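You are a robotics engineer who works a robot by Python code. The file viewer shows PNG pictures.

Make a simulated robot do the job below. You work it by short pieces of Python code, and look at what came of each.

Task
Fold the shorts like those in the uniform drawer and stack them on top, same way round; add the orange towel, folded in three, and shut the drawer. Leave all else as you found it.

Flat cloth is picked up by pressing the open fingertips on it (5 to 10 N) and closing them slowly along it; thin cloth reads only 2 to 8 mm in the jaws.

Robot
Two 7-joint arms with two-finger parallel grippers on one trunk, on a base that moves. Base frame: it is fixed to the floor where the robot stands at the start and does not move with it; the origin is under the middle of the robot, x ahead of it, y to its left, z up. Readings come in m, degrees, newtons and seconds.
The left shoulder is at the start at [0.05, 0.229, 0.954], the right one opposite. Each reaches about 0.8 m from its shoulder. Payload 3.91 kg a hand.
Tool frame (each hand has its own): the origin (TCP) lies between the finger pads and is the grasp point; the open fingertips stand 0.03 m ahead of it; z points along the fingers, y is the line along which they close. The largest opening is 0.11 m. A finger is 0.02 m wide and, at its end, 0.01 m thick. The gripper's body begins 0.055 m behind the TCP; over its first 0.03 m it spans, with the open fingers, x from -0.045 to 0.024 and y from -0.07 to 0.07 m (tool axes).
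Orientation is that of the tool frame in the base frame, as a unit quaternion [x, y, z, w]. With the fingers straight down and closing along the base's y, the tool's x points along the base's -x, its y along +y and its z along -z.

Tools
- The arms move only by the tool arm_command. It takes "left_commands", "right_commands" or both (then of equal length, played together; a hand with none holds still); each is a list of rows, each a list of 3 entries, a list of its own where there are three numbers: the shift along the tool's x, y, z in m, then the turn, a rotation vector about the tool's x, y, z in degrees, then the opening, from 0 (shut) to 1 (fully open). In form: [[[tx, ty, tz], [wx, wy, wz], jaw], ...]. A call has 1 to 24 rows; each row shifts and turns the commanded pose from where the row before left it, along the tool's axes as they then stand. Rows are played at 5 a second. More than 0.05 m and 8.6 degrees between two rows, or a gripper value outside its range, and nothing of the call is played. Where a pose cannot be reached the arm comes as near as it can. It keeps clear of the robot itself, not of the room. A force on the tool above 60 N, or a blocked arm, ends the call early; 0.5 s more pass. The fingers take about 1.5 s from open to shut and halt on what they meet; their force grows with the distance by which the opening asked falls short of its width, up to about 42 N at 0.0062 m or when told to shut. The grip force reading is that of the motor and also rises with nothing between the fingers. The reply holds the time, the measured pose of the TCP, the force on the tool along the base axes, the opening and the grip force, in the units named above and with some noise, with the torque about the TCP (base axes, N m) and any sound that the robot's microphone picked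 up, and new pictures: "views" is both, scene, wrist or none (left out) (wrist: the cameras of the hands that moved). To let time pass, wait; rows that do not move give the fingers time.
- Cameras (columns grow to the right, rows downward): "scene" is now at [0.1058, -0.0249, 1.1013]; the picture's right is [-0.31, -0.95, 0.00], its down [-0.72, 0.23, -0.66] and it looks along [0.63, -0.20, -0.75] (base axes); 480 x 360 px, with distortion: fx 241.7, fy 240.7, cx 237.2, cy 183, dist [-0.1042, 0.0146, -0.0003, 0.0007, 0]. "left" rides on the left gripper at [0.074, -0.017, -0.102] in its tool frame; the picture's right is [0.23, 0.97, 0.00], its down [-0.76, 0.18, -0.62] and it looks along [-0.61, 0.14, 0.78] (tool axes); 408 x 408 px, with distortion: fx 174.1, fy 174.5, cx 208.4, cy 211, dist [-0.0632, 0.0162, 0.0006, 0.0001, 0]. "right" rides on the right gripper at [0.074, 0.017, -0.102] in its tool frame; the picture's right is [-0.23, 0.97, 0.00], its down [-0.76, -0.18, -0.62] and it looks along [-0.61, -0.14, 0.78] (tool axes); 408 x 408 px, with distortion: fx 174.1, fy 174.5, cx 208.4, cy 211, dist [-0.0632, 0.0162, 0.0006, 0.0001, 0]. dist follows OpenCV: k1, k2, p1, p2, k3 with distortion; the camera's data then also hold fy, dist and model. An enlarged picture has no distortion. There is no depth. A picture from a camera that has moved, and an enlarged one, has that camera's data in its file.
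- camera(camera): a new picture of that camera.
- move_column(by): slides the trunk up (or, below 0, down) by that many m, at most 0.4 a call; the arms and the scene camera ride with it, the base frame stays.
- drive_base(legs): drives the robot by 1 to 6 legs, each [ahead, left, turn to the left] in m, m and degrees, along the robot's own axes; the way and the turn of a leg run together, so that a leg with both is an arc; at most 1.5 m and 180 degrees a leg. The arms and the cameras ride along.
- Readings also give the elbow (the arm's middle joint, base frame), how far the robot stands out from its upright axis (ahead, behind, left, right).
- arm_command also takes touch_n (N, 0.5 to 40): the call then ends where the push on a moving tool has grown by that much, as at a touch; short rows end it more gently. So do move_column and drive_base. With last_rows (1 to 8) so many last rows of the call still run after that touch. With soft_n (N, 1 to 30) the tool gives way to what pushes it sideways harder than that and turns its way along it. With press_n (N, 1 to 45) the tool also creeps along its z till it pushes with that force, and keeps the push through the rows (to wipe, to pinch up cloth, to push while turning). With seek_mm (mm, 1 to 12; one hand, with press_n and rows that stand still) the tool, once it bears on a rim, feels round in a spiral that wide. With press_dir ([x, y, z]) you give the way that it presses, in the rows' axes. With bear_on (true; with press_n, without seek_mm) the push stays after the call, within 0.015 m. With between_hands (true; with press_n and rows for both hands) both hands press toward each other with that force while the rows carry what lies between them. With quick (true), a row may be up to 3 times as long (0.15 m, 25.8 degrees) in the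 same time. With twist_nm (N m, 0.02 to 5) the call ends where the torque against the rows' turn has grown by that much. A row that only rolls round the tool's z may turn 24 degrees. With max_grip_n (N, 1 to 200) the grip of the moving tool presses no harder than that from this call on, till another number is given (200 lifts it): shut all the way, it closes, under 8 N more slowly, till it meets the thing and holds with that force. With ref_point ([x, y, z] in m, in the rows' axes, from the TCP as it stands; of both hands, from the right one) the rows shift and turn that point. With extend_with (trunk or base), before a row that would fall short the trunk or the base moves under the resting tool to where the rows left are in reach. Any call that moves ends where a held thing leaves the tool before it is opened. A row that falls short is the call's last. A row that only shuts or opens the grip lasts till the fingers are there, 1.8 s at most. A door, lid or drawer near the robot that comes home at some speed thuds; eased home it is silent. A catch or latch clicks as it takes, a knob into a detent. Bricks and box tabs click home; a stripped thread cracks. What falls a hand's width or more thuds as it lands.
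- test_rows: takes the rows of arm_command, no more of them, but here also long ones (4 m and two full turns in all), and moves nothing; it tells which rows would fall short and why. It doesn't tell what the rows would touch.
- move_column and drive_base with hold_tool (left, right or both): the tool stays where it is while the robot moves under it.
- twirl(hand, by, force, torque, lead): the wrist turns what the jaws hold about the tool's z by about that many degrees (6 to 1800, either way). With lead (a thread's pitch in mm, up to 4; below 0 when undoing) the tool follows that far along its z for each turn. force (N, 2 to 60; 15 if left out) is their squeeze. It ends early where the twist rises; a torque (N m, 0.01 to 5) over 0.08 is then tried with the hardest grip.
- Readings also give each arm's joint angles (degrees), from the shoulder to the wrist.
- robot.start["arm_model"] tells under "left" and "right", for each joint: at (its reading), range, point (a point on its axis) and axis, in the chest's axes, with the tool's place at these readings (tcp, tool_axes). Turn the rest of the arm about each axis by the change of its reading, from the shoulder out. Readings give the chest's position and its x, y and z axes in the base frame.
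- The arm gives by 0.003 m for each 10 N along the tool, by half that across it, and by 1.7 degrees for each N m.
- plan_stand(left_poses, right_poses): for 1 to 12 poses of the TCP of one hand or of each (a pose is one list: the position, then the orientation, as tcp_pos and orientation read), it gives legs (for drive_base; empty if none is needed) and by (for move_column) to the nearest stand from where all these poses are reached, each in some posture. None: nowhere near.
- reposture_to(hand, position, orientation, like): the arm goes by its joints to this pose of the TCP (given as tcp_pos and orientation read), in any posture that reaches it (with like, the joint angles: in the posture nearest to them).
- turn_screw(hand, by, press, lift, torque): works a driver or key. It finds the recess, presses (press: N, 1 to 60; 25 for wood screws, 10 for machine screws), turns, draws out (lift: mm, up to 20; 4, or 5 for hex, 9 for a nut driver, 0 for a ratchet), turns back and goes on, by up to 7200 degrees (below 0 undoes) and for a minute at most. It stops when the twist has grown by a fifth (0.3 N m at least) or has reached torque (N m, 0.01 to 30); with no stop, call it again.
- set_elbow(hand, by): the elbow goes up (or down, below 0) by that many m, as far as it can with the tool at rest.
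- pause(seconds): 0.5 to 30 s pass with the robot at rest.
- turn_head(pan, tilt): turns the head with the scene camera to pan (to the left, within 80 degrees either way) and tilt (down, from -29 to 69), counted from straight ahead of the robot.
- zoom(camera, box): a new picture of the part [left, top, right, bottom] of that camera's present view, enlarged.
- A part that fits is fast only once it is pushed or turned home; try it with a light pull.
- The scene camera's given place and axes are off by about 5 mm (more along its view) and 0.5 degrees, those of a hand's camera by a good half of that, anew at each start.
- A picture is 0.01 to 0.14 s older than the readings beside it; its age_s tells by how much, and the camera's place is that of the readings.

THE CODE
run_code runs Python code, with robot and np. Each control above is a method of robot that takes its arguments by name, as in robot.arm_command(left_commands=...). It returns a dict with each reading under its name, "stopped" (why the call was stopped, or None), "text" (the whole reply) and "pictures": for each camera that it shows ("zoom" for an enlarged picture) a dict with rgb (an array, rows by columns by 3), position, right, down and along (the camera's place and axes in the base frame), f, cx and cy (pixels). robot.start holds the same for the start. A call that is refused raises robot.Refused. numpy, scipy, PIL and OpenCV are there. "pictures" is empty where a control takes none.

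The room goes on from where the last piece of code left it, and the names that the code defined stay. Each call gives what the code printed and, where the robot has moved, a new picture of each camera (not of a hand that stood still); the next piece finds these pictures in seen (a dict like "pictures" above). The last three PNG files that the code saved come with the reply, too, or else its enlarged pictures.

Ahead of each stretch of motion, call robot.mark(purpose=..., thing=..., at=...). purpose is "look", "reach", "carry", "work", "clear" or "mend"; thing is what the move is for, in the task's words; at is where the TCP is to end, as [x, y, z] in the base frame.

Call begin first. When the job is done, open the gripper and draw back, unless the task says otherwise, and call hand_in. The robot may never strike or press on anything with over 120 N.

Request:
begin()

```text
The code runs in /workdir/runs/start0.
t: 0.0
left_tcp_pos: [0.4964, 0.0075, 0.8702]
left_orientation: [0.0, 1.0, 0.002, 0.002]
left_force: [0.0, 0.0, 0.0]
left_moment: [0.0, 0.0, 0.0]
left_gripper_width: 0.1101
left_gripper_force: 0.0
left_joint angles: [102.9, 10.9, -89.3, 74.8, -78.8, 96.4, -115.4]
left_elbow: [0.3499, 0.268, 1.0229]
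right_tcp_pos: [0.3237, -0.385, 0.8649]
right_orientation: [-0.003, 1.0, -0.001, -0.003]
right_force: [0.0, 0.0, 0.0]
right_moment: [0.0, 0.0, 0.0]
right_gripper_width: 0.1101
right_gripper_force: 0.0
right_joint angles: [6.3, 105.3, 5.3, 121.9, 109.2, -92.0, 31.6]
right_elbow: [0.061, -0.528, 1.039]
trunk travel left (down, up): [-0.174, 0.329]
robot x, y, heading: [-0.0007, -0.0004, 0.1]
stands out: [0.54, 0.3, 0.33, 0.6]
chest position: [-0.0, 0.0002, 0.9539]
chest axes: [[1.0, 0.0, 0.0], [0.0, 1.0, 0.0], [0.0, 0.0, 1.0]]
head pan, tilt: [-18.0, 48.8]
at 0 s; pictures: scene, right, left
```

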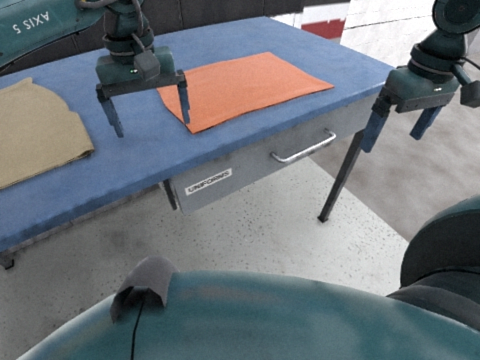

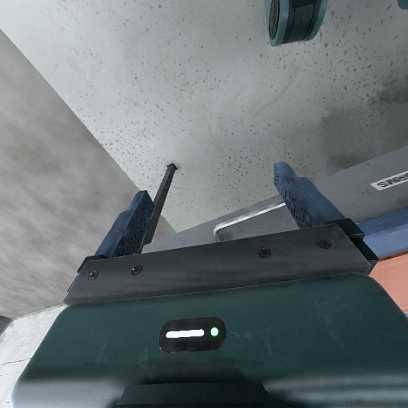

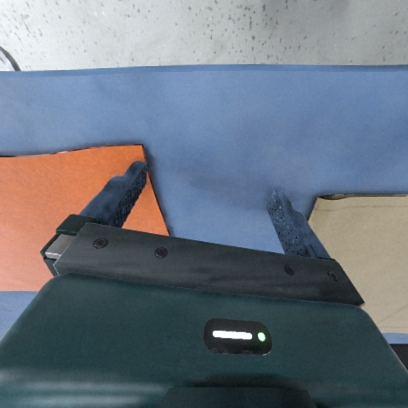

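```python
import json
print(robot.start.keys())
for k,v in robot.start.items():
    if k not in ('pictures','text'): print(k, v)
for c,p in robot.start['pictures'].items():
    print(c, {k:(v if k!='rgb' else v.shape) for k,v in p.items()})
r=robot.zoom(camera='scene', box=[130,100,370,280])
print(r['text'])
print({k:(v if k!='rgb' else v.shape) for k,v in r['pictures']['zoom'].items()})
```

```text
dict_keys(['stopped', 'text', 't', 'left_tcp_pos', 'left_orientation', 'left_force', 'left_moment', 'left_gripper_width', 'left_gripper_force', 'left_joint angles', 'left_elbow', 'right_tcp_pos', 'right_orientation', 'right_force', 'right_moment', 'right_gripper_width', 'right_gripper_force', 'right_joint angles', 'right_elbow', 'trunk travel left (down, up)', 'robot x, y, heading', 'stands out', 'chest position', 'chest axes', 'head pan, tilt', 'pictures', 'arm_model'])
stopped None
t 0.0
left_tcp_pos [0.4964, 0.0075, 0.8702]
left_orientation [0.0, 1.0, 0.002, 0.002]
left_force [0.0, 0.0, 0.0]
left_moment [0.0, 0.0, 0.0]
left_gripper_width 0.1101
left_gripper_force 0.0
left_joint angles [102.9, 10.9, -89.3, 74.8, -78.8, 96.4, -115.4]
left_elbow [0.3499, 0.268, 1.0229]
right_tcp_pos [0.3237, -0.385, 0.8649]
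right_orientation [-0.003, 1.0, -0.001, -0.003]
right_force [0.0, 0.0, 0.0]
right_moment [0.0, 0.0, 0.0]
right_gripper_width 0.1101
right_gripper_force 0.0
right_joint angles [6.3, 105.3, 5.3, 121.9, 109.2, -92.0, 31.6]
right_elbow [0.061, -0.528, 1.039]
trunk travel left (down, up) [-0.174, 0.329]
robot x, y, heading [-0.0007, -0.0004, 0.1]
stands out [0.54, 0.3, 0.33, 0.6]
chest position [-0.0, 0.0002, 0.9539]
chest axes [[1.0, 0.0, 0.0], [0.0, 1.0, 0.0], [0.0, 0.0, 1.0]]
head pan, tilt [-18.0, 48.8]
arm_model {'left': {'at': [102.91, 10.85, -89.27, 74.81, -78.83, 96.39, -115.41], 'range': [[-66.0, 170.0], [-23.0, 147.0], [-147.0, 147.0], [2.0, 144.0], [-164.0, 164.0], [-115.0, 115.0], [-172.0, 172.0]], 'point': [[0.05, 0.1646, 0.0], [0.05, 0.229, 0.0], [0.139, 0.2465, 0.0204], [0.3504, 0.2677, 0.0691], [0.4087, 0.1903, 0.0836], [0.4955, 0.007, 0.1061], [0.4957, 0.0072, 0.0511]], 'axis': [[0.0, -1.0, 0.0], [-0.2235, 0.0, 0.9747], [-0.9573, -0.1883, -0.2195], [0.2258, -0.0124, -0.9741], [-0.4253, 0.8984, -0.11], [0.9036, 0.4284, 0.0051], [-0.0041, -0.0033, 1.0]], 'slides': [False, False, False, False, False, False, False], 'tcp': [0.4963, 0.0076, -0.0839], 'tool_axes': [[-1.0, 0.0007, -0.0041], [0.0007, 1.0, 0.0033], [0.0041, 0.0033, -1.0]]}, 'right': {'at': [6.31, 105.3, 5.33, 121.85, 109.24, -92.02, 31.6], 'range': [[-66.0, 170.0], [-23.0, 147.0], [-147.0, 147.0], [2.0, 144.0], [-164.0, 164.0], [-115.0, 115.0], [-172.0, 172.0]], 'point': [[0.05, -0.1646, 0.0], [0.05, -0.229, 0.0], [0.0473, -0.3187, 0.0244], [0.0606, -0.5275, 0.0853], [0.1518, -0.4928, 0.0947], [0.3247, -0.3847, 0.1009], [0.3244, -0.3848, 0.0459]], 'axis': [[0.0, -1.0, 0.0], [-0.9939, 0.0, -0.1099], [-0.029, -0.9645, 0.2623], [-0.1978, 0.2628, 0.9444], [0.8476, 0.5298, 0.0301], [0.5301, -0.8479, -0.0019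], [-0.0053, -0.0011, -1.0]], 'slides': [False, False, False, False, False, False, False], 'tcp': [0.3237, -0.3849, -0.0891], 'tool_axes': [[-1.0, -0.0073, 0.0054], [-0.0073, 1.0, -0.0011], [-0.0053, -0.0011, -1.0]]}}
scene {'position': array([ 0.1058, -0.0249,  1.1013]), 'right': array([-0.3096, -0.9509,  0.    ]), 'down': array([-0.7155,  0.233 , -0.6586]), 'along': array([ 0.6262, -0.2039, -0.7525]), 'f': 241.7, 'cx': 237.2, 'cy': 183.0, 'fy': 240.7, 'dist': array([-0.1042,  0.0146, -0.0003,  0.0007,  0.    ]), 'model': 'radial', 'age_s': 0.086, 'rgb': (360, 480, 3)}
right {'position': array([ 0.2505, -0.3687,  0.968 ]), 'right': array([ 0.2186,  0.9758, -0.0018]), 'down': array([ 0.7663, -0.1706,  0.6195]), 'along': array([ 0.6042, -0.1368, -0.785 ]), 'f': 174.1, 'cx': 208.4, 'cy': 211.0, 'fy': 174.5, 'dist': array([-0.0632,  0.0162,  0.0006,  0.0001,  0.    ]), 'model': 'radial', 'age_s': 0.089, 'rgb': (408, 408, 3)}
left {'position': array([ 0.4211, -0.0096,  0.9726]), 'right': array([-0.2279,  0.9737,  0.0026]), 'down': array([0.7587, 0.1758, 0.6274]), 'along': array([ 0.6104,  0.145 , -0.7787]), 'f': 174.1, 'cx': 208.4, 'cy': 211.0, 'fy': 174.5, 'dist': array([-0.0632,  0.0162,  0.0006,  0.0001,  0.    ]), 'model': 'radial', 'age_s': 0.118, 'rgb': (408, 408, 3)}
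1.89 times; it has an f, cx and cy of its own
{'position': array([ 0.1058, -0.0249,  1.1013]), 'right': array([-0.3096, -0.9509,  0.    ]), 'down': array([-0.7155,  0.233 , -0.6586]), 'along': array([ 0.6262, -0.2039, -0.7525]), 'f': 457.0, 'cx': 213.6, 'cy': 164.6, 'age_s': 0.086, 'rgb': (358, 480, 3)}
at 0 s; pictures: 002_zoom.png
```

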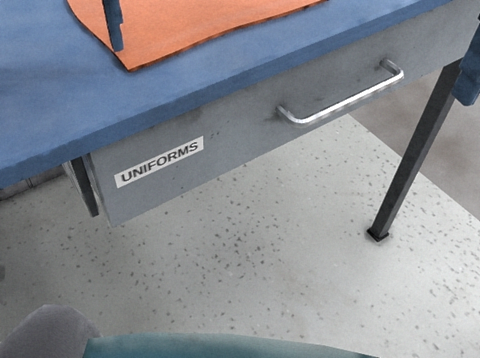

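```python
import cv2
from PIL import Image
from scipy.spatial.transform import Rotation as Rot
def ray(p,u,v):
    f=p['f']; fy=p.get('fy',f)
    if p.get('dist') is not None and 'dist' in p:
        K=np.array([[f,0,p['cx']],[0,fy,p['cy']],[0,0,1.]])
        x,y=cv2.undistortPointsIter(np.array([[[u,v]]],float),K,np.array(p['dist'],float),None,None,(3,50,1e-9))[0,0]
    else:
        x=(u-p['cx'])/f; y=(v-p['cy'])/fy
    d=np.array(p['right'])*x+np.array(p['down'])*y+np.array(p['along'])
    return np.array(p['position']), d/np.linalg.norm(d)
def onz(p,u,v,z):
    o,d=ray(p,u,v); return o+d*(z-o[2])/d[2]
def onx(p,u,v,x):
    o,d=ray(p,u,v); return o+d*(x-o[0])/d[0]
def proj(p,P):
    P=np.atleast_2d(P)-np.array(p['position'])
    c=np.stack([P@np.array(p['right']),P@np.array(p['down']),P@np.array(p['along'])],1)
    x=c[:,0]/c[:,2]; y=c[:,1]/c[:,2]
    if 'dist' in p and p['dist'] is not None:
        k1,k2,p1,p2,k3=p['dist']; r2=x*x+y*y
        s=1+k1*r2+k2*r2*r2+k3*r2**3
        x,y=x*s+2*p1*x*y+p2*(r2+2*x*x), y*s+p1*(r2+2*y*y)+2*p2*x*y
    return np.stack([x*p['f']+p['cx'],y*p.get('fy',p['f'])+p['cy']],1)
def tri(obs):
    A=np.zeros((3,3));b=np.zeros(3)
    rs=[ray(*o) for o in obs]
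    for o,d in rs:
        M=np.eye(3)-np.outer(d,d);A+=M;b+=M@o
    X=np.linalg.solve(A,b)
    return X,[float(np.linalg.norm(np.cross(X-o,d))) for o,d in rs]
def save(img,name,s=1):
    im=Image.fromarray(np.asarray(img).astype(np.uint8))
    if s!=1: im=im.resize((int(im.width*s),int(im.height*s)),Image.BICUBIC)
    im.save(name)
def ortho(p,z,x0,x1,y0,y1,res=0.001,grid=0.05):
    # top view: up = +x, left = +y
    xs=np.arange(x1,x0,-res); ys=np.arange(y1,y0,-res)
    X,Y=np.meshgrid(xs,ys,indexing='ij')
    P=np.stack([X.ravel(),Y.ravel(),np.full(X.size,z)],1)
    uv=proj(p,P).astype(np.float32)
    Q=P-np.array(p['position']); dep=Q@np.array(p['along'])
    bad=(dep<0.3*np.linalg.norm(Q,axis=1))
    uv[bad]=-10
    im=cv2.remap(np.ascontiguousarray(p['rgb']),uv[:,0].reshape(X.shape),uv[:,1].reshape(X.shape),cv2.INTER_CUBIC)
    im=im.copy()
    if grid:
        ov=im.copy()
        for x in np.arange(np.ceil(x0/grid)*grid,x1,grid):
            r=int(round((x1-x)/res)); cv2.line(ov,(0,r),(im.shape[1],r),(255,255,255),1)
        for y in np.arange(np.ceil(y0/grid)*grid,y1,grid):
            c=int(round((y1-y)/res)); cv2.line(ov,(c,0),(c,im.shape[0]),(255,255,255),1)
        im=cv2.addWeighted(ov,0.25,im,0.75,0)
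        for x in np.arange(np.ceil(x0/grid)*grid,x1,grid):
            r=int(round((x1-x)/res)); cv2.putText(im,'%.2f'%x,(2,r-2),0,0.38,(255,255,0),1)
        for y in np.arange(np.ceil(y0/grid)*grid,y1,grid):
            c=int(round((y1-y)/res)); cv2.putText(im,'%.2f'%y,(c+2,12),0,0.38,(255,255,0),1)
    return im
np.set_printoptions(precision=4,suppress=True)
S0=robot.start['pictures']
robot.mark(purpose='look',thing='shorts',at=[0.4964,0.0075,0.8702])
r=robot.turn_head(pan=25,tilt=42)
print(r['text'])
S1=r['pictures']['scene']
save(S1['rgb'],'a.png',2)
save(S0['scene']['rgb'],'b.png',2)
```

```text
t: 1.5
left_tcp_pos: [0.4964, 0.0075, 0.8702]
left_orientation: [0.0, 1.0, 0.002, 0.002]
left_force: [-0.1, 0.0, 0.1]
left_moment: [-0.01, -0.01, 0.0]
left_gripper_width: 0.1101
left_gripper_force: 0.2
left_joint angles: [102.9, 10.9, -89.3, 74.8, -78.8, 96.4, -115.4]
left_elbow: [0.3499, 0.268, 1.0229]
right_tcp_pos: [0.3237, -0.385, 0.8649]
right_orientation: [-0.003, 1.0, -0.001, -0.003]
right_force: [-0.1, 0.0, 0.1]
right_moment: [-0.01, -0.01, 0.0]
right_gripper_width: 0.1101
right_gripper_force: 0.1
right_joint angles: [6.3, 105.3, 5.3, 121.9, 109.2, -92.0, 31.6]
right_elbow: [0.061, -0.528, 1.039]
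trunk travel left (down, up): [-0.174, 0.329]
robot x, y, heading: [-0.0007, -0.0004, 0.1]
stands out: [0.54, 0.3, 0.33, 0.6]
chest position: [-0.0, 0.0002, 0.9539]
chest axes: [[1.0, 0.0, 0.0], [0.0, 1.0, 0.0], [0.0, 0.0, 1.0]]
head pan, tilt: [25.0, 42.0]
at 2 s; pictures: scene, a.png, b.png
```

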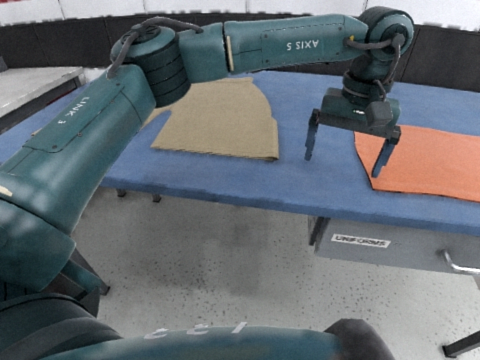

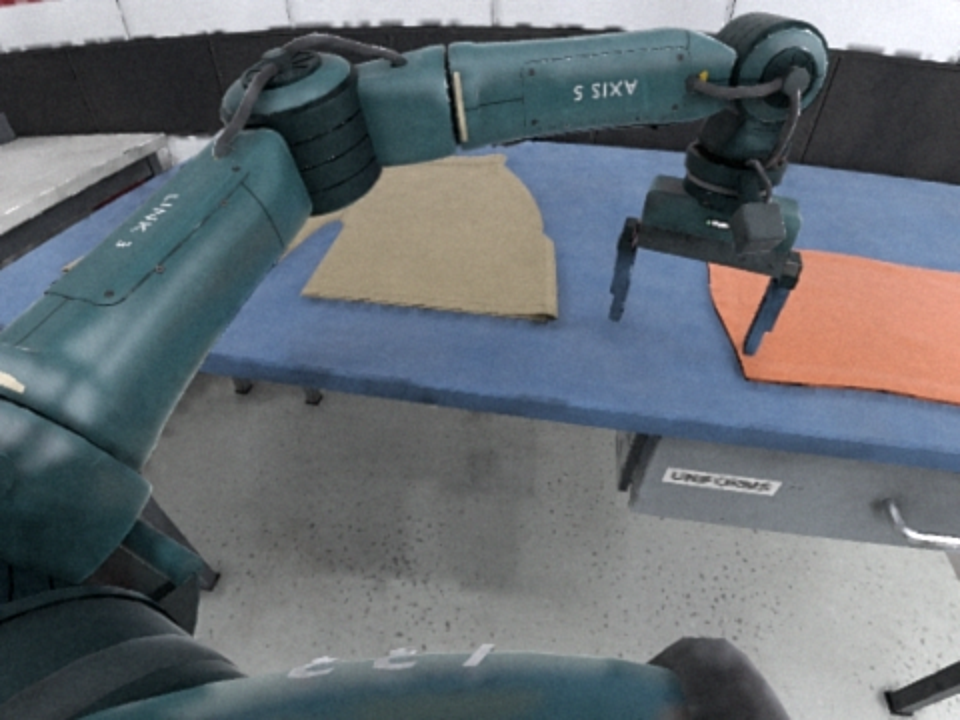

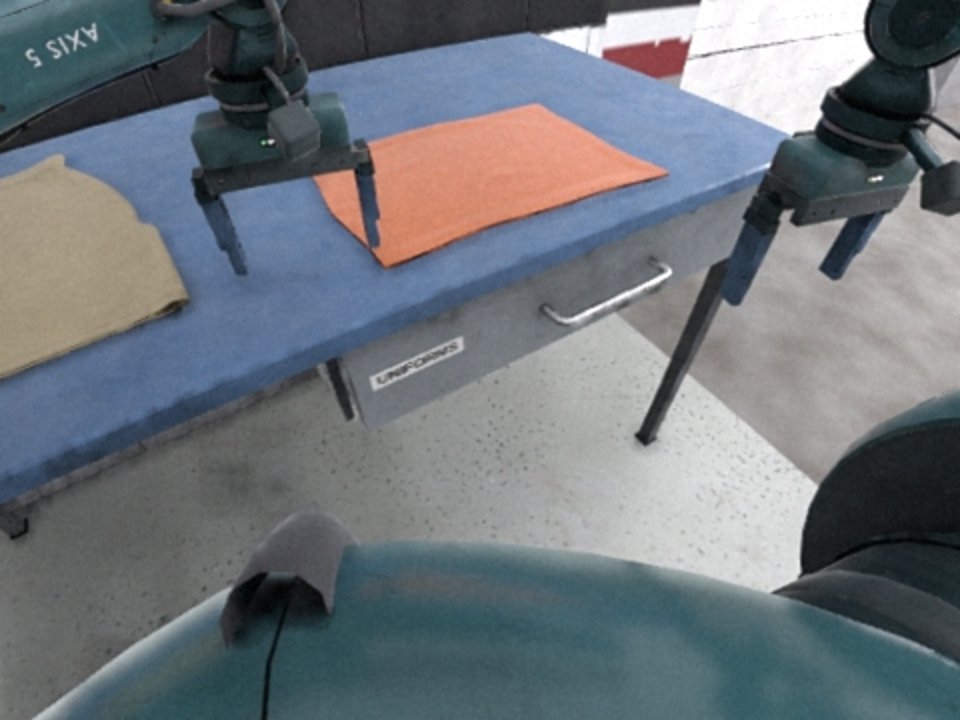

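```python
print('towel corner',tri([(S0['scene'],193.5,133),(S0['left'],143,145),(S1,373,189)]))
print('shorts corner',tri([(S0['scene'],94,151),(S0['left'],317,198),(S1,278.5,159)]))
save(S0['right']['rgb'][140:290,130:408],'a.png',4)
save(S0['left']['rgb'],'b.png',2.5)
save(S0['scene']['rgb'][90:230,150:400],'c.png',4)
```

```text
towel corner (array([ 0.4813, -0.056 ,  0.8243]), [0.0046878427816972575, 0.0034984725640058692, 0.0023110690063007284])
shorts corner (array([0.4944, 0.1254, 0.8237]), [0.002913742243491591, 0.0007515467983084991, 0.0022581711061152756])
at 2 s; pictures: a.png, b.png, c.png
```

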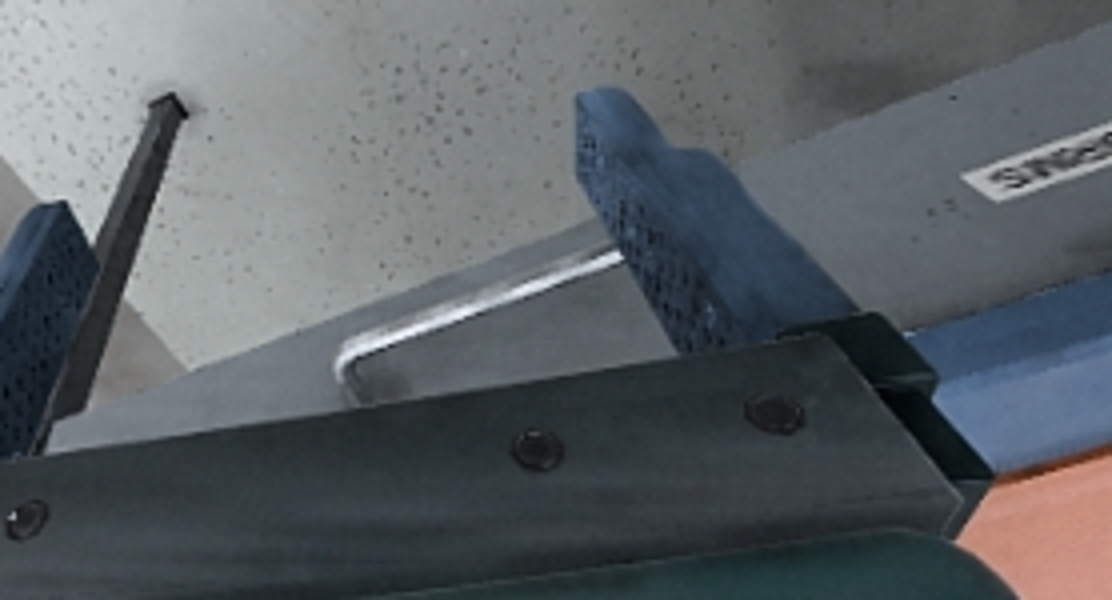

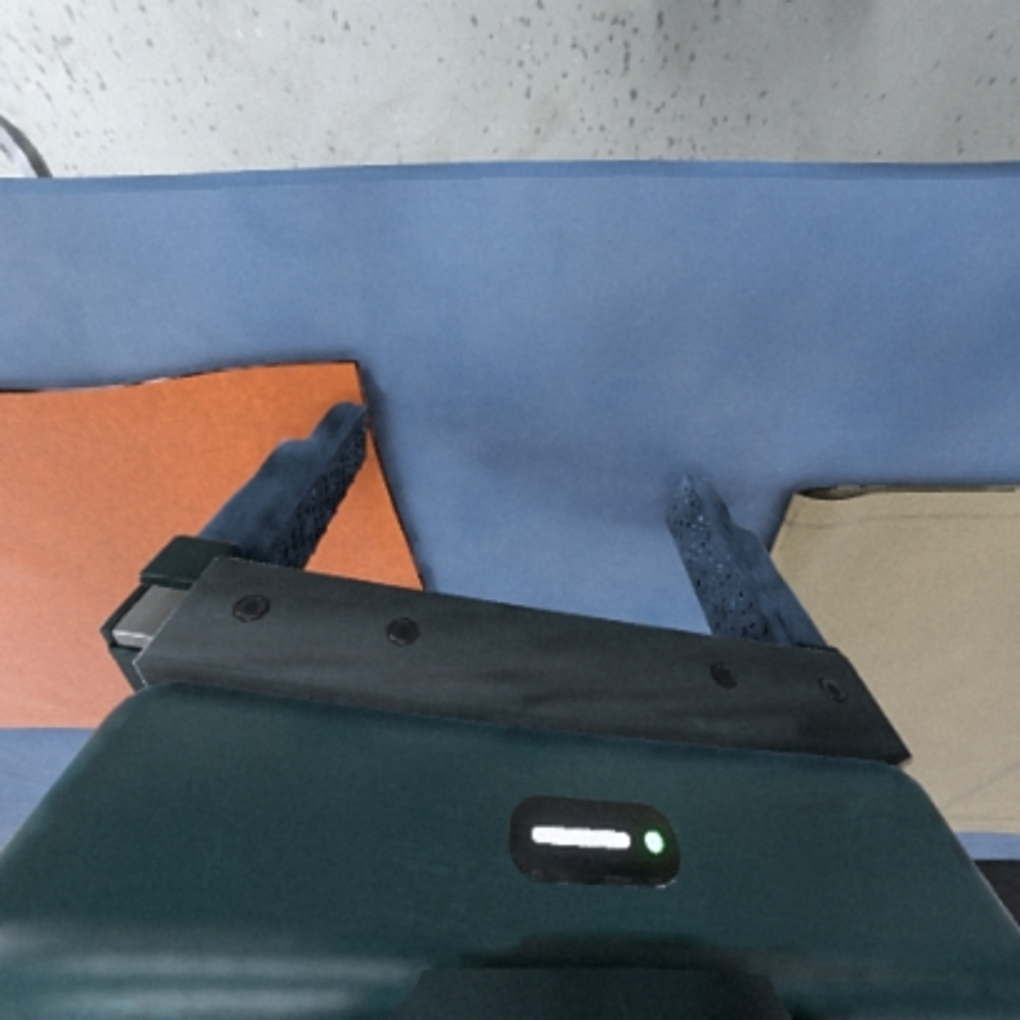

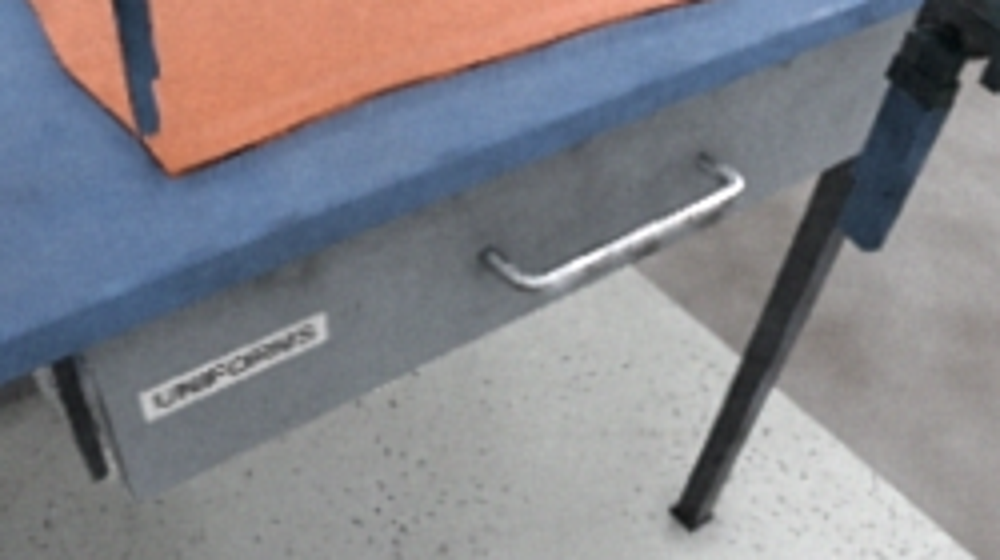

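```python
sc=S0['scene']; rc=S0['right']; lc=S0['left']
print('handle right bend',tri([(sc,150+738/4,90+184/4),(rc,130+345/4,140+360/4)]))
print('label right bottom',tri([(sc,150+327/4,90+337/4),(rc,130+962/4,140+177/4)]))
print('label right top',tri([(sc,150+325/4,90+313/4),(rc,130+998/4,140+202/4)]))
print('leg foot',tri([(sc,150+690/4,90+520/4),(rc,130+168/4,140+105/4)]))
ZT=0.82
for uv in [(10,236),(100,205),(200,166),(300,116),(380,82)]:
    print(uv,onz(sc,*uv,ZT))
for uv in [(10,76),(100,73),(200,71),(300,70),(400,71)]:
    print(uv,onz(lc,*uv,ZT))
a=ortho(sc,ZT,0.3,1.15,-0.8,0.4,res=0.00125)
b=ortho(S1,ZT,0.3,1.15,-0.3,0.9,res=0.00125)
save(a,'a.png');save(b,'b.png')
```

```text
handle right bend (array([ 0.485 , -0.4057,  0.7305]), [0.002602837222864472, 0.0026028372228644498])
label right bottom (array([ 0.4521, -0.126 ,  0.7147]), [0.0026306374593226723, 0.0026306374593228522])
label right top (array([ 0.4524, -0.1251,  0.734 ]), [0.002143326976999305, 0.0021433269769993305])
leg foot (array([ 0.6138, -0.6675,  0.0203]), [0.0019596391142201073, 0.0019596391142201472])
(10, 236) [0.3442 0.2368 0.82  ]
(100, 205) [0.3614 0.1057 0.82  ]
(200, 166) [ 0.3946 -0.0542  0.82  ]
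(300, 116) [ 0.4766 -0.2833  0.82  ]
(380, 82) [ 0.5645 -0.5759  0.82  ]
(10, 76) [ 0.4517 -0.1485  0.82  ]
(100, 73) [ 0.4359 -0.0846  0.82  ]
(200, 71) [ 0.4198 -0.0155  0.82  ]
(300, 70) [0.4024 0.0526 0.82  ]
(400, 71) [0.3854 0.1225 0.82  ]
at 2 s; pictures: a.png, b.png
```

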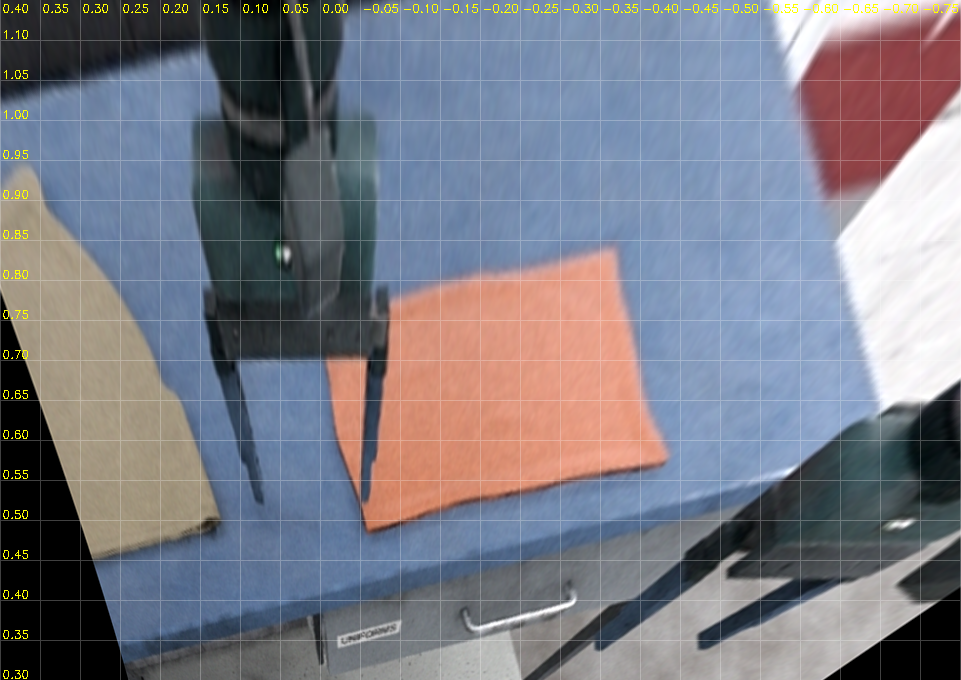

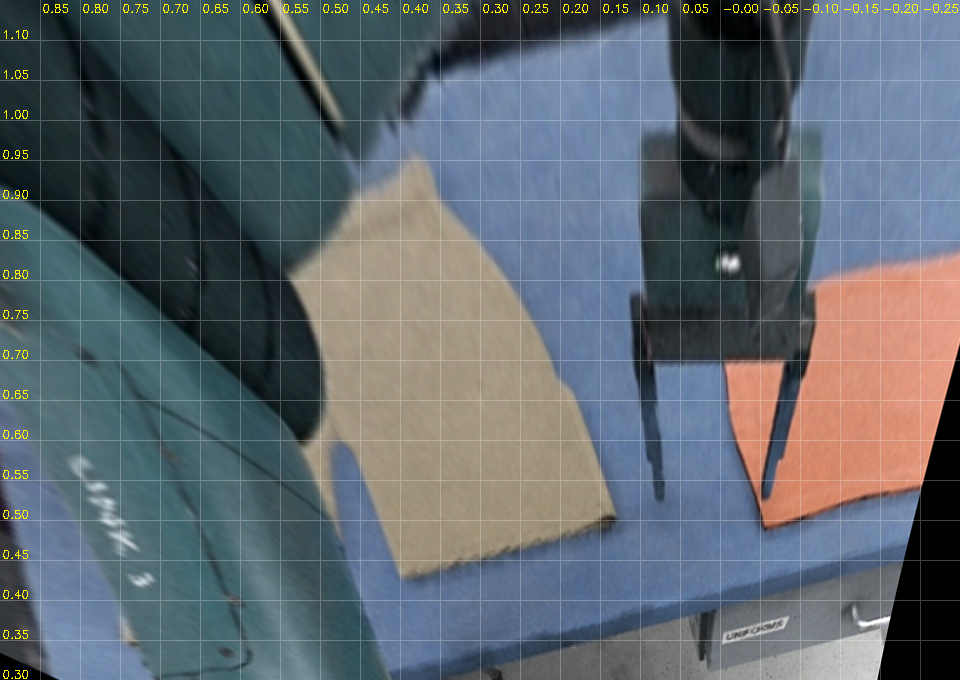

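```python
robot.mark(purpose='look',thing='shorts and towel on the table',at=[0.4964,0.0075,1.07])
r=robot.move_column(by=0.2)
print(r['text'])
LAST=r
S2=robot.camera(camera='scene')['pictures']['scene']
L2=robot.camera(camera='left')['pictures']['left']
R2=robot.camera(camera='right')['pictures']['right']
save(ortho(S2,ZT,0.2,1.15,-0.3,0.9,res=0.00125),'a.png')
save(L2['rgb'],'b.png',2); save(R2['rgb'],'c.png',2)
```

```text
t: 4.7
left_tcp_pos: [0.4964, 0.0078, 1.0694]
left_orientation: [0.0, 1.0, 0.002, 0.002]
left_force: [-0.2, -0.2, -0.2]
left_moment: [0.02, -0.02, 0.0]
left_gripper_width: 0.1101
left_gripper_force: 0.1
left_joint angles: [102.8, 10.9, -89.4, 74.8, -78.9, 96.3, -115.4]
left_elbow: [0.3499, 0.268, 1.223]
right_tcp_pos: [0.3235, -0.3851, 1.064]
right_orientation: [-0.003, 1.0, 0.0, -0.003]
right_force: [-0.3, 0.1, 0.2]
right_moment: [-0.01, -0.04, 0.0]
right_gripper_width: 0.1101
right_gripper_force: 0.1
right_joint angles: [6.4, 105.0, 5.1, 122.0, 109.0, -92.0, 31.6]
right_elbow: [0.0611, -0.5282, 1.2379]
trunk travel left (down, up): [-0.374, 0.129]
robot x, y, heading: [-0.0007, -0.0004, 0.1]
stands out: [0.54, 0.3, 0.33, 0.6]
chest position: [0.0, -0.0, 1.1545]
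chest axes: [[1.0, 0.0, 0.0], [0.0, 1.0, 0.0], [0.0, 0.0, 1.0]]
head pan, tilt: [25.0, 42.0]
at 5 s; pictures: scene, right, left, a.png, b.png, c.png
```

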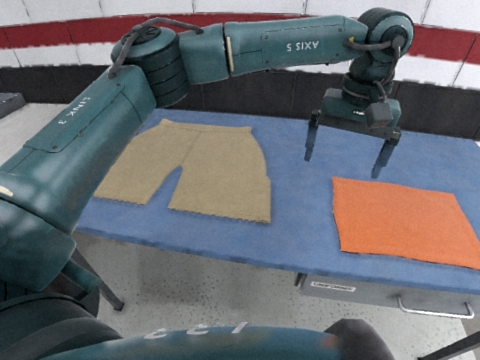

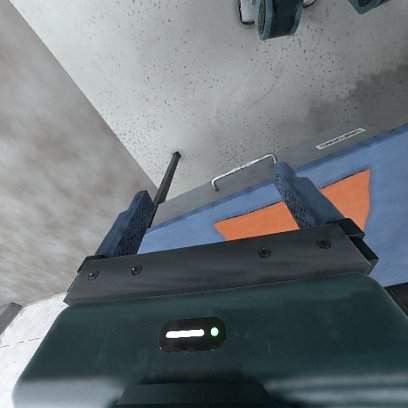

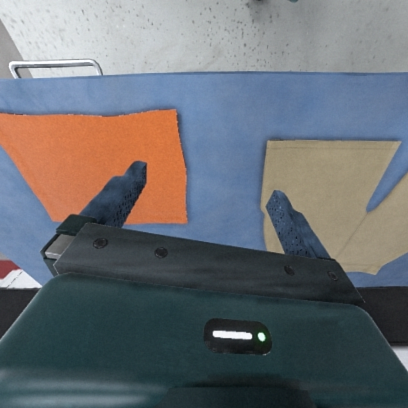

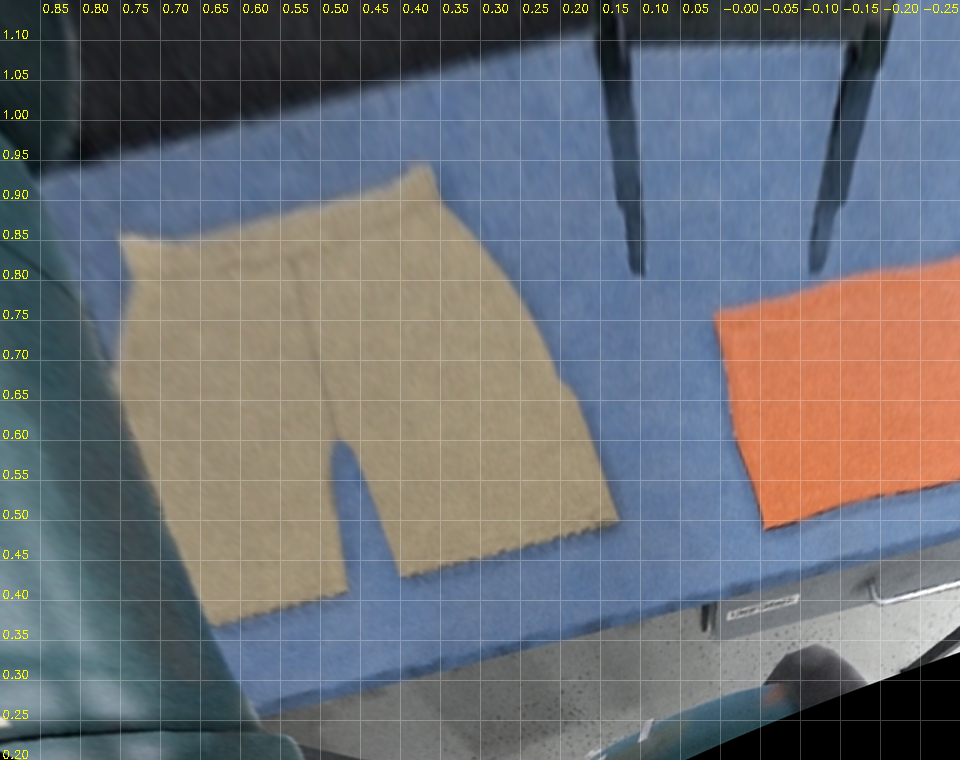

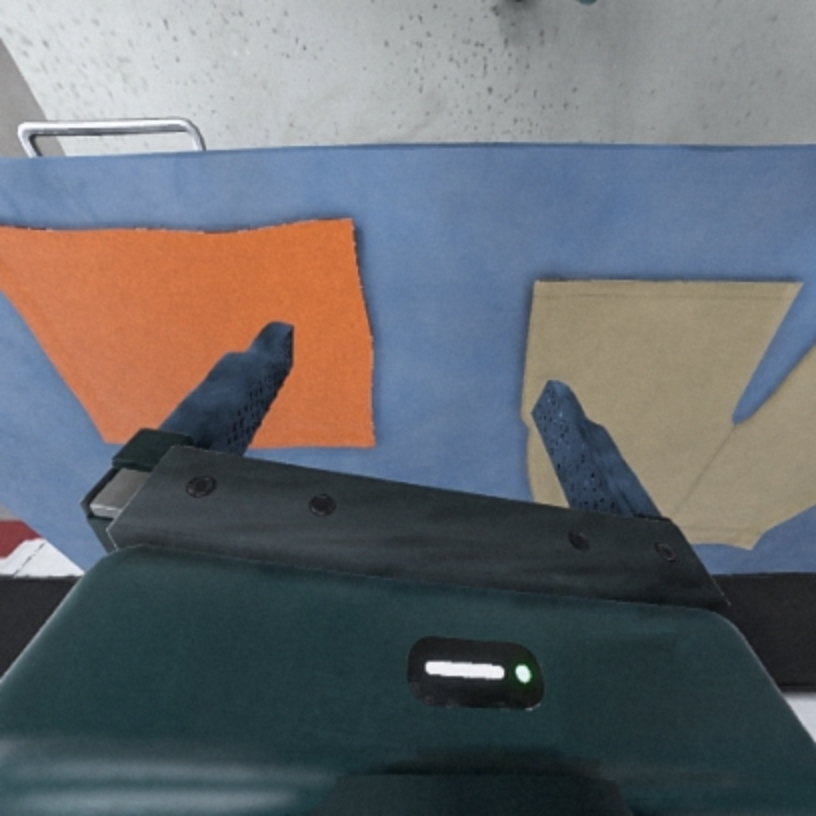

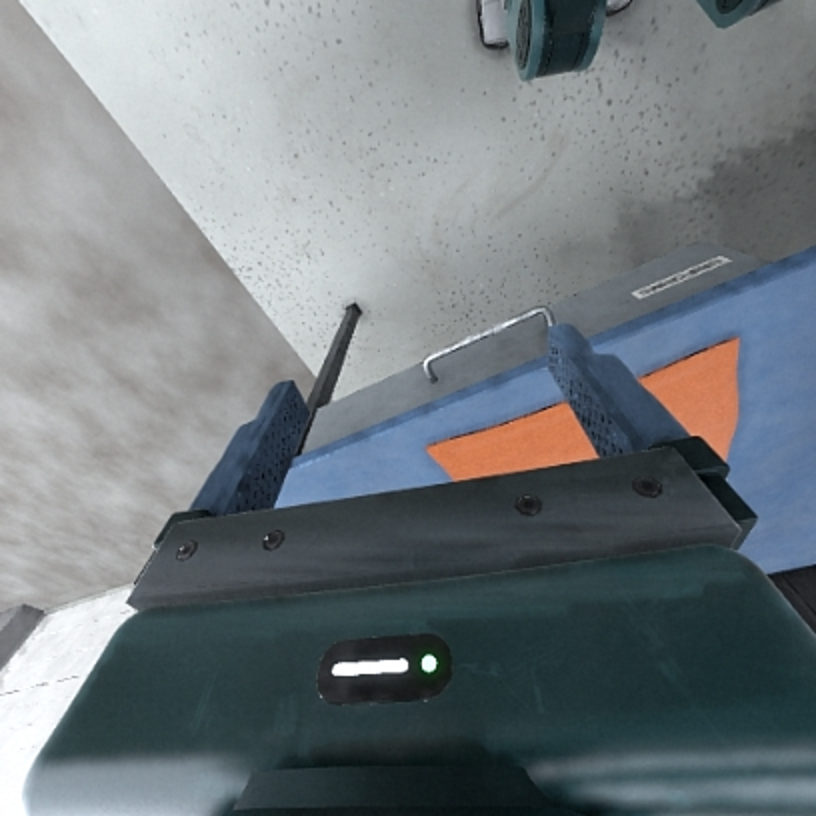

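```python
HL,e=tri([(sc,150+528/4,90+284/4),(L2,190/2,124/2),(R2,546/2,311/2),(S2,403,310)]);print('left bend',HL,e)
HR,e=tri([(sc,150+738/4,90+184/4),(rc,130+345/4,140+360/4),(L2,24/2,129/2),(R2,427/2,361/2),(S2,472,317)]);print('right bend',HR,e)
print('wheel?',tri([(rc,272,45),(R2,522/2,80/2)]), tri([(rc,313,38),(R2,590/2,68/2)]))
print('tow corner',tri([(sc,193.5,133),(lc,143,145),(S1,373,189),(S2,341,251),(L2,352/2,219/2),(R2,739/2,339/2)]))
print('tow corner R',tri([(sc,334,87),(R2,427/2,447/2)]))
print('shorts corner',tri([(sc,94,151),(lc,317,198),(S1,278.5,159),(S2,270.5,223),(L2,535/2,281/2)]))
print('shorts inner corner',tri([(S1,151,147.5),(S2,168,208),(L2,802/2,283/2)]))
E=np.array([onz(L2,u/2,v/2,ZT) for u,v in [(10,158),(200,152),(400,146),(600,145),(800,147)]]);print(E)
pf=np.polyfit(E[:,1],E[:,0],1);print(pf,np.degrees(np.arctan(-pf[0])))
for uv in [(645/2,292/2),(690/2,242/2)]: print(ray(R2,*uv))
print('drawer bottom-left', tri([(sc,150+135/4,90+497/4),(S1,315,254),(S2,302,293)]))
```

```text
left bend [ 0.4479 -0.2404  0.7268] [0.0018804375121153657, 0.004000912811114648, 0.0014366991500510586, 0.0024208939744172087]
right bend [ 0.4886 -0.407   0.727 ] [0.003124828944905335, 0.0027904347051398676, 0.00452530890875727, 0.0032829237925652284, 0.005340054982416008]
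wheel? (array([ 0.1979, -0.1764,  0.3447]), [0.019168105474053336, 0.01916810547405339]) (array([0.1963, 0.0061, 0.1774]), [0.020086918075003297, 0.020086918075003356])
tow corner (array([ 0.4816, -0.0555,  0.8238]), [0.005214167424204333, 0.002982110753863234, 0.002125148018050271, 0.0024615798957349365, 0.0022285233884426006, 0.0030154182492728473])
tow corner R (array([ 0.5602, -0.4239,  0.8242]), [0.001541228282388715, 0.001541228282388569])
shorts corner (array([0.4945, 0.1254, 0.8241]), [0.0033440357036572384, 0.0005102307413330004, 0.0018304547666147574, 0.0019066471680026262, 0.0023039540507511797])
shorts inner corner (array([0.4277, 0.3965, 0.8208]), [0.002012381368110677, 0.0005382887315724158, 0.0023976447817593916])
[[ 0.498  -0.3398  0.82  ]
 [ 0.4595 -0.183   0.82  ]
 [ 0.4208 -0.0226  0.82  ]
 [ 0.3808  0.1357  0.82  ]
 [ 0.3412  0.2982  0.82  ]]
[-0.246   0.4146] 13.821994661103247
(array([ 0.2503, -0.3688,  1.1671]), array([ 0.3602,  0.4658, -0.8083]))
(array([ 0.2503, -0.3688,  1.1671]), array([ 0.2628,  0.5407, -0.7991]))
drawer bottom-left (array([ 0.4427, -0.0042,  0.6342]), [0.0016928169122892292, 0.004472685206090735, 0.005137674726839403])
at 5 s; pictures: none, as the robot has not moved
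```

```python
TH=np.radians(13.7)
N=np.array([np.cos(TH),np.sin(TH),0]); T=np.array([-np.sin(TH),np.cos(TH),0]); Z=np.array([0,0,1.])
RT=np.stack([N,T,Z],1)
def W(n,v,z): return RT@np.array([n,v,z],float)
def Tb(P): return RT.T@np.array(P,float)
def tcam(p):
    q=dict(p)
    for k in ('position','right','down','along'): q[k]=RT.T@np.array(p[k])
    return q
def ori(yaw=0,tilt=0,tdir=0):
    # table frame: fingers down, closing along v turned by yaw; fingertips leaned by tilt toward azimuth tdir
    R0=np.array([[-1,0,0],[0,1,0],[0,0,-1.]])
    a=np.radians(tdir); ax=np.array([np.sin(a),-np.cos(a),0])
    return Rot.from_rotvec(ax*np.radians(tilt))*Rot.from_euler('z',yaw,degrees=True)*Rot.from_matrix(R0)
RTr=Rot.from_matrix(RT)
def cur(h):
    return Tb(LAST[h+'_tcp_pos']), RTr.inv()*Rot.from_quat(LAST[h+'_orientation'])
JAW={'left':1.0,'right':1.0}
def brief(r):
    global LAST
    LAST=r
    s='t %.1f stop=%s base=%s (n,v)=%s chest z %.3f\n'%(r['t'],r['stopped'],r['robot x, y, heading'],Tb([*r['robot x, y, heading'][:2],0])[:2],r['chest position'][2])
    for h in ('left','right'):
        p,R=cur(h)
        s+=' %s p=%s z=%s y=%s F=%s w=%.4f g=%.1f q=%s el=%s\n'%(h[0],p,R.as_matrix()[:,2].round(2),R.as_matrix()[:,1].round(2),Tb(r[h+'_force']).round(1),r[h+'_gripper_width'],r[h+'_gripper_force'],np.round(r[h+'_joint angles']).astype(int).tolist(),Tb(r[h+'_elbow']).round(2))
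    known=('t:','left_','right_','trunk travel','robot x','stands out','chest ','head pan','at ')
    extra=[l for l in r['text'].split('\n') if l and not l.startswith(known)]
    print(s+'\n'.join(extra))
    return r
def leg_to(n,v,hd):
    x,y,h=LAST['robot x, y, heading']; g=W(n,v,0)[:2]-np.array([x,y])
    dth=np.radians(hd+np.degrees(TH)-h); a=np.radians(h)+dth/2
    s=np.sinc(dth/2/np.pi)
    return [float((np.cos(a)*g[0]+np.sin(a)*g[1])/s),float((-np.sin(a)*g[0]+np.cos(a)*g[1])/s),float(np.degrees(dth))]
def torows(h,poses,start=None):
    p,R=cur(h) if start is None else start
    rows=[]
    for (q,S,j) in poses:
        d=R.inv().apply(np.array(q)-p); w=np.degrees((R.inv()*S).as_rotvec())
        rows.append([[float(x) for x in d],[float(x) for x in w],float(np.clip(j,0,1))]); p,R=np.array(q),S
    return rows
from scipy.spatial.transform import Slerp
from scipy.interpolate import PchipInterpolator
def plan(wps,step=0.04,ang=7.5,n=None,ease=True):
    # wps: {hand:[(p,R,jaw),...]} equal lengths; smooth path through the waypoints
    hs=list(wps); full={h:[(*cur(h),JAW[h])]+list(wps[h]) for h in hs}
    K=len(full[hs[0]]); s=[0]
    for i in range(1,K):
        c=max(max(np.linalg.norm(np.array(full[h][i][0])-full[h][i-1][0])/step,np.degrees((full[h][i-1][1].inv()*full[h][i][1]).magnitude())/ang) for h in hs)
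        s.append(s[-1]+max(c,0.05))
    s=np.array(s); m=n or int(np.ceil(s[-1]))+(1 if ease else 0)
    while True:
        u=np.arange(1,m+1)/m
        if ease and m>=4:
            w=np.ones(m); w[0]=0.6; w[-1]=0.45; u=np.cumsum(w)/w.sum()
        u=np.clip(u*s[-1],0,s[-1]); out={}
        for h in hs:
            P=PchipInterpolator(s,np.array([f[0] for f in full[h]]))(u)
            Rs=Slerp(s,Rot.concatenate([f[1] for f in full[h]]))(u)
            J=np.interp(u,s,[f[2] for f in full[h]])
            out[h]=torows(h,[(P[i],Rs[i],J[i]) for i in range(m)])
        if all(np.linalg.norm(r[0])<0.0495 and np.linalg.norm(r[1])<8.5 for h in hs for r in out[h]): return out
        m+=1
def test(rows):
    k=len(next(iter(rows.values())))
    if k>24: print('more than 24 rows',k); rows={h:v[:24] for h,v in rows.items()}
    r=robot.test_rows(**{h+'_commands':v for h,v in rows.items()}); print(k,'rows:',r['text']); return r
def play(rows,**kw):
    k=len(next(iter(rows.values()))); nch=int(np.ceil(k/24)); sz=int(np.ceil(k/nch))
    for i in range(0,k,sz):
        r=robot.arm_command(**{h+'_commands':v[i:i+sz] for h,v in rows.items()},**kw)
        for h,v in rows.items(): JAW[h]=v[i:i+sz][-1][2]
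        if r['stopped']: break
    return brief(r)
def mark(purpose,thing,p): robot.mark(purpose=purpose,thing=thing,at=[float(x) for x in W(*p)])
def pic(c): return tcam(robot.camera(camera=c)['pictures'][c])
print('mount',Tb(onz(sc,150+485/4,90+257/4,0.727)),Tb(onz(sc,150+705/4,90+160/4,0.727)),Tb(HL),Tb(HR),Tb(E[2]))
mark('reach','uniform drawer handle',(0.368,-0.425,0.73))
l=leg_to(-0.25,-0.13,0);print(l)
brief(robot.drive_base(legs=[l]))
brief(robot.turn_head(pan=-22,tilt=48))
```

```text
mount [ 0.4094 -0.3349  0.727 ] [ 0.4102 -0.5162  0.727 ] [ 0.3782 -0.3396  0.7268] [ 0.3783 -0.5112  0.727 ] [ 0.4035 -0.1216  0.82  ]
[-0.23265166127757644, -0.15874590810611625, 13.600000000000001]
t 7.1 stop=None base=[-0.2105, -0.1848, 13.0] (n,v)=[-0.2483 -0.1297] chest z 1.155
 l p=[ 0.2467 -0.1302  1.0702] z=[ 0.  0. -1.] y=[0.01 1.   0.  ] F=[-0.2 -0.1 -0.3] w=0.1101 g=0.1 q=[103, 11, -89, 75, -79, 96, -115] el=[0.1  0.13 1.22]
 r p=[ 0.0704 -0.5211  1.0646] z=[-0. -0. -1.] y=[ 0.  1. -0.] F=[-0.1  0.   0.2] w=0.1101 g=0.2 q=[6, 105, 5, 122, 109, -92, 32] el=[-0.19 -0.66  1.24]

t 8.6 stop=None base=[-0.2107, -0.1851, 13.1] (n,v)=[-0.2485 -0.1299] chest z 1.155
 l p=[ 0.2462 -0.1303  1.0703] z=[ 0.  0. -1.] y=[0.01 1.   0.  ] F=[-0.2 -0.  -0.3] w=0.1101 g=0.1 q=[103, 11, -89, 75, -79, 96, -115] el=[0.1  0.13 1.22]
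 r p=[ 0.0701 -0.5211  1.0647] z=[-0. -0. -1.] y=[ 0.  1. -0.] F=[ 0.1 -0.   0.2] w=0.1101 g=0.0 q=[6, 105, 5, 122, 109, -92, 32] el=[-0.19 -0.66  1.24]
at 9 s; pictures: scene, right, left
```

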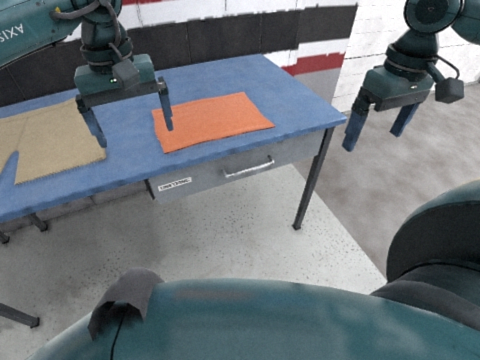

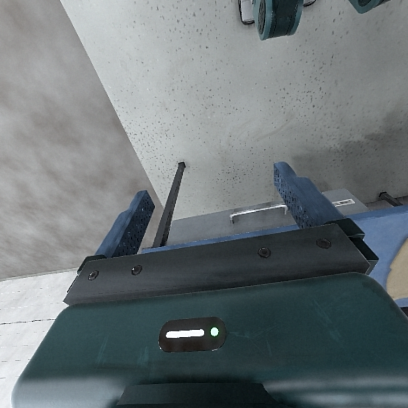

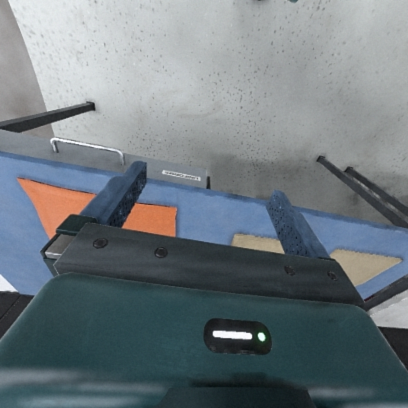

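```python
S3=tcam(seen['scene']);L3=tcam(seen['left']);R3=tcam(seen['right'])
print(tri([(S3,227.5,177),(L3,122,152)]),tri([(S3,273,163),(L3,52,140),(R3,231,214)]))
def hori(tilt,sg):
    a=np.radians(tilt); z=np.array([np.cos(a),0,-np.sin(a)]); y=sg*np.array([np.sin(a),0,np.cos(a)])
    return Rot.from_matrix(np.stack([np.cross(y,z),y,z],1))
for sg in (1,-1):
  for tilt in (15,25):
    Rh=hori(tilt,sg)
    pre=np.array([0.30,-0.425,0.745]); g=np.array([0.367,-0.425,0.730])
    rows={'right':torows('right',[(pre,Rh,0.4),(g,Rh,0.4),(g-[0.2,0,0],Rh,0),(g-[0.35,0,0],Rh,0),(g-[0.42,0,0],Rh,0)])}
    print(sg,tilt); r=test(rows)
print(r.keys())
```

```text
(array([ 0.3903, -0.3472,  0.7015]), [0.004502035236333731, 0.0045020352363337795]) (array([ 0.3809, -0.5177,  0.7156]), [0.0027636602059437788, 0.004062842200901102, 0.005737779070505015])
1 15
5 rows: every row is in reach
1 25
5 rows: right hand would fall short: row 1, 2, 3, 4, 5 (row 1: joint 1, 2 at its end (1 is at the shoulder); short by 0.105 m and 28.0 degrees; another posture of the arm reaches the last pose; with extend_with the robot looks for a place from which the rows are in reach)
-1 15
5 rows: right hand would fall short: row 1, 2, 3, 4, 5 (row 1: joint 1, 2 at its end (1 is at the shoulder); short by 0.136 m and 37.0 degrees; another posture of the arm reaches the last pose; with extend_with the robot looks for a place from which the rows are in reach)
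-1 25
5 rows: right hand would fall short: row 1, 2, 3, 4, 5 (row 1: joint 1, 2 at its end (1 is at the shoulder); short by 0.122 m and 32.0 degrees; another posture of the arm reaches the last pose; with extend_with the robot looks for a place from which the rows are in reach)
dict_keys(['stopped', 'text', 'right hand would fall short', 'pictures'])
at 9 s; pictures: scene
```

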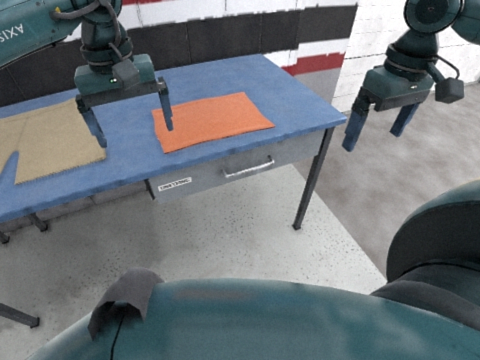

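```python
from scipy.optimize import least_squares
AM=robot.start['arm_model']
def fk(h,q,all=False):
    m=AM[h]; R=np.eye(3); t=np.zeros(3); pts=[]
    for i in range(7):
        a=np.array(m['axis'][i]);a=a/np.linalg.norm(a); p=np.array(m['point'][i])
        pts.append(R@p+t)
        Ri=Rot.from_rotvec(a*np.radians(q[i]-m['at'][i])).as_matrix()
        t=t+R@(p-Ri@p); R=R@Ri
    P=R@np.array(m['tcp'])+t; A=R@np.array(m['tool_axes']).T
    return (P,A,pts) if all else (P,A)
def stand():
    x,y,hd=LAST['robot x, y, heading']; c=Tb(LAST['chest position']); return (c[0],c[1],c[2],hd-np.degrees(TH))
def ik(h,p,R,st=None,q0=None,w=0.002,margin=4):
    st=st or stand(); Rz=Rot.from_euler('z',st[3],degrees=True)
    pc=Rz.inv().apply(np.array(p)-np.array(st[:3])); Rc=(Rz.inv()*R).as_matrix()
    rg=np.array(AM[h]['range']); lo=rg[:,0]+margin; hi=rg[:,1]-margin
    q0=np.clip(np.array(q0 if q0 is not None else LAST[h+'_joint angles'],float),lo+.01,hi-.01)
    def f(q):
        P,A=fk(h,q); return np.r_[(P-pc),0.2*Rot.from_matrix(A@Rc.T).as_rotvec(),w*np.radians(q-q0)]
    s=least_squares(f,q0,bounds=(lo,hi),x_scale=50,max_nfev=80); e=f(s.x)
    el=Rz.apply(fk(h,s.x,True)[2][3])+np.array(st[:3])
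    return s.x,np.linalg.norm(e[:3]),np.degrees(np.linalg.norm(e[3:6])/0.2),el
for h in ('left','right'):
    print(h,fk(h,np.zeros(7),True)[2],fk(h,np.zeros(7)))
Rh=hori(15,1)
pre=np.array([0.29,-0.425,0.748]); g=np.array([0.367,-0.425,0.728])
for q0 in ([20,30,0,80,0,0,0],[20,30,0,80,90,-30,0],[20,30,0,80,90,-30,-90]):
    q=q0
    for p in (pre,g,g-[0.2,0,0],g-[0.4,0,0]):
        q,e,a,el=ik('right',p,Rh,q0=q);print(q.round(0),round(e,4),round(a,1),el.round(2))
    print()
rows=plan({'right':[(pre,Rh,0.4)]},step=0.045,ang=8)
test(rows)
```

```text
left [array([0.05  , 0.1646, 0.    ]), array([0.05 , 0.229, 0.   ]), array([ 0.05 ,  0.229, -0.093]), array([ 0.07 ,  0.229, -0.31 ]), array([ 0.0501,  0.229 , -0.4059]), array([ 0.05 ,  0.229, -0.61 ]), array([ 0.05 ,  0.229, -0.665])] (array([ 0.0501,  0.2289, -0.8   ]), array([[-1.    ,  0.    , -0.0001],
       [ 0.    ,  1.    ,  0.    ],
       [ 0.0001,  0.    , -1.    ]]))
right [array([ 0.05  , -0.1646,  0.    ]), array([ 0.05 , -0.229,  0.   ]), array([ 0.05 , -0.229, -0.093]), array([ 0.07 , -0.229, -0.31 ]), array([ 0.05 , -0.229, -0.406]), array([ 0.0501, -0.229 , -0.61  ]), array([ 0.05 , -0.229, -0.665])] (array([ 0.0501, -0.229 , -0.8   ]), array([[-1.    , -0.0002,  0.0001],
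       [-0.0002,  1.    , -0.    ],
       [ 0.    , -0.0001, -1.    ]]))
[ -1.   1.   9.  85.  46. -14.  43.] 0.0 0.0 [-0.19 -0.37  0.84]
[15.  9. -3. 62. 53. -3. 46.] 0.0 0.0 [-0.1  -0.41  0.86]
[-22.  24. -11.  99. 101.  13.  11.] 0.0001 0.1 [-0.29 -0.48  0.88]
[-51.  42. -22. 110.  72.  44.  45.] 0.0 0.0 [-0.38 -0.56  0.99]

[  2.  28. -22.  85. 129.  17.  -7.] 0.0 0.0 [-0.17 -0.5   0.88]
[ 16.  15. -13.  62. 119.   4. -10.] 0.0 0.0 [-0.1  -0.44  0.87]
[-23.  14.  -2.  99. 116.   3. -12.] 0.0 0.0 [-0.3  -0.44  0.87]
[-52. -11.  20. 110. 129. -30. -39.] 0.0 0.0 [-0.43 -0.31  0.95]

[ -1.  18. -10.  85. 153.  10. -43.] 0.0 0.0 [-0.19 -0.46  0.86]
[ 15.  12.  -9.  62. 150.   2. -46.] 0.0 0.0 [-0.1  -0.43  0.87]
[-23.  12.   0.  99. 149.   2. -47.] 0.0 0.0 [-0.3  -0.43  0.87]
[-55.  -1.  13. 110. 151. -24. -56.] 0.0 0.0 [-0.44 -0.36  0.96]

15 rows: every row is in reach
at 9 s; pictures: scene
```

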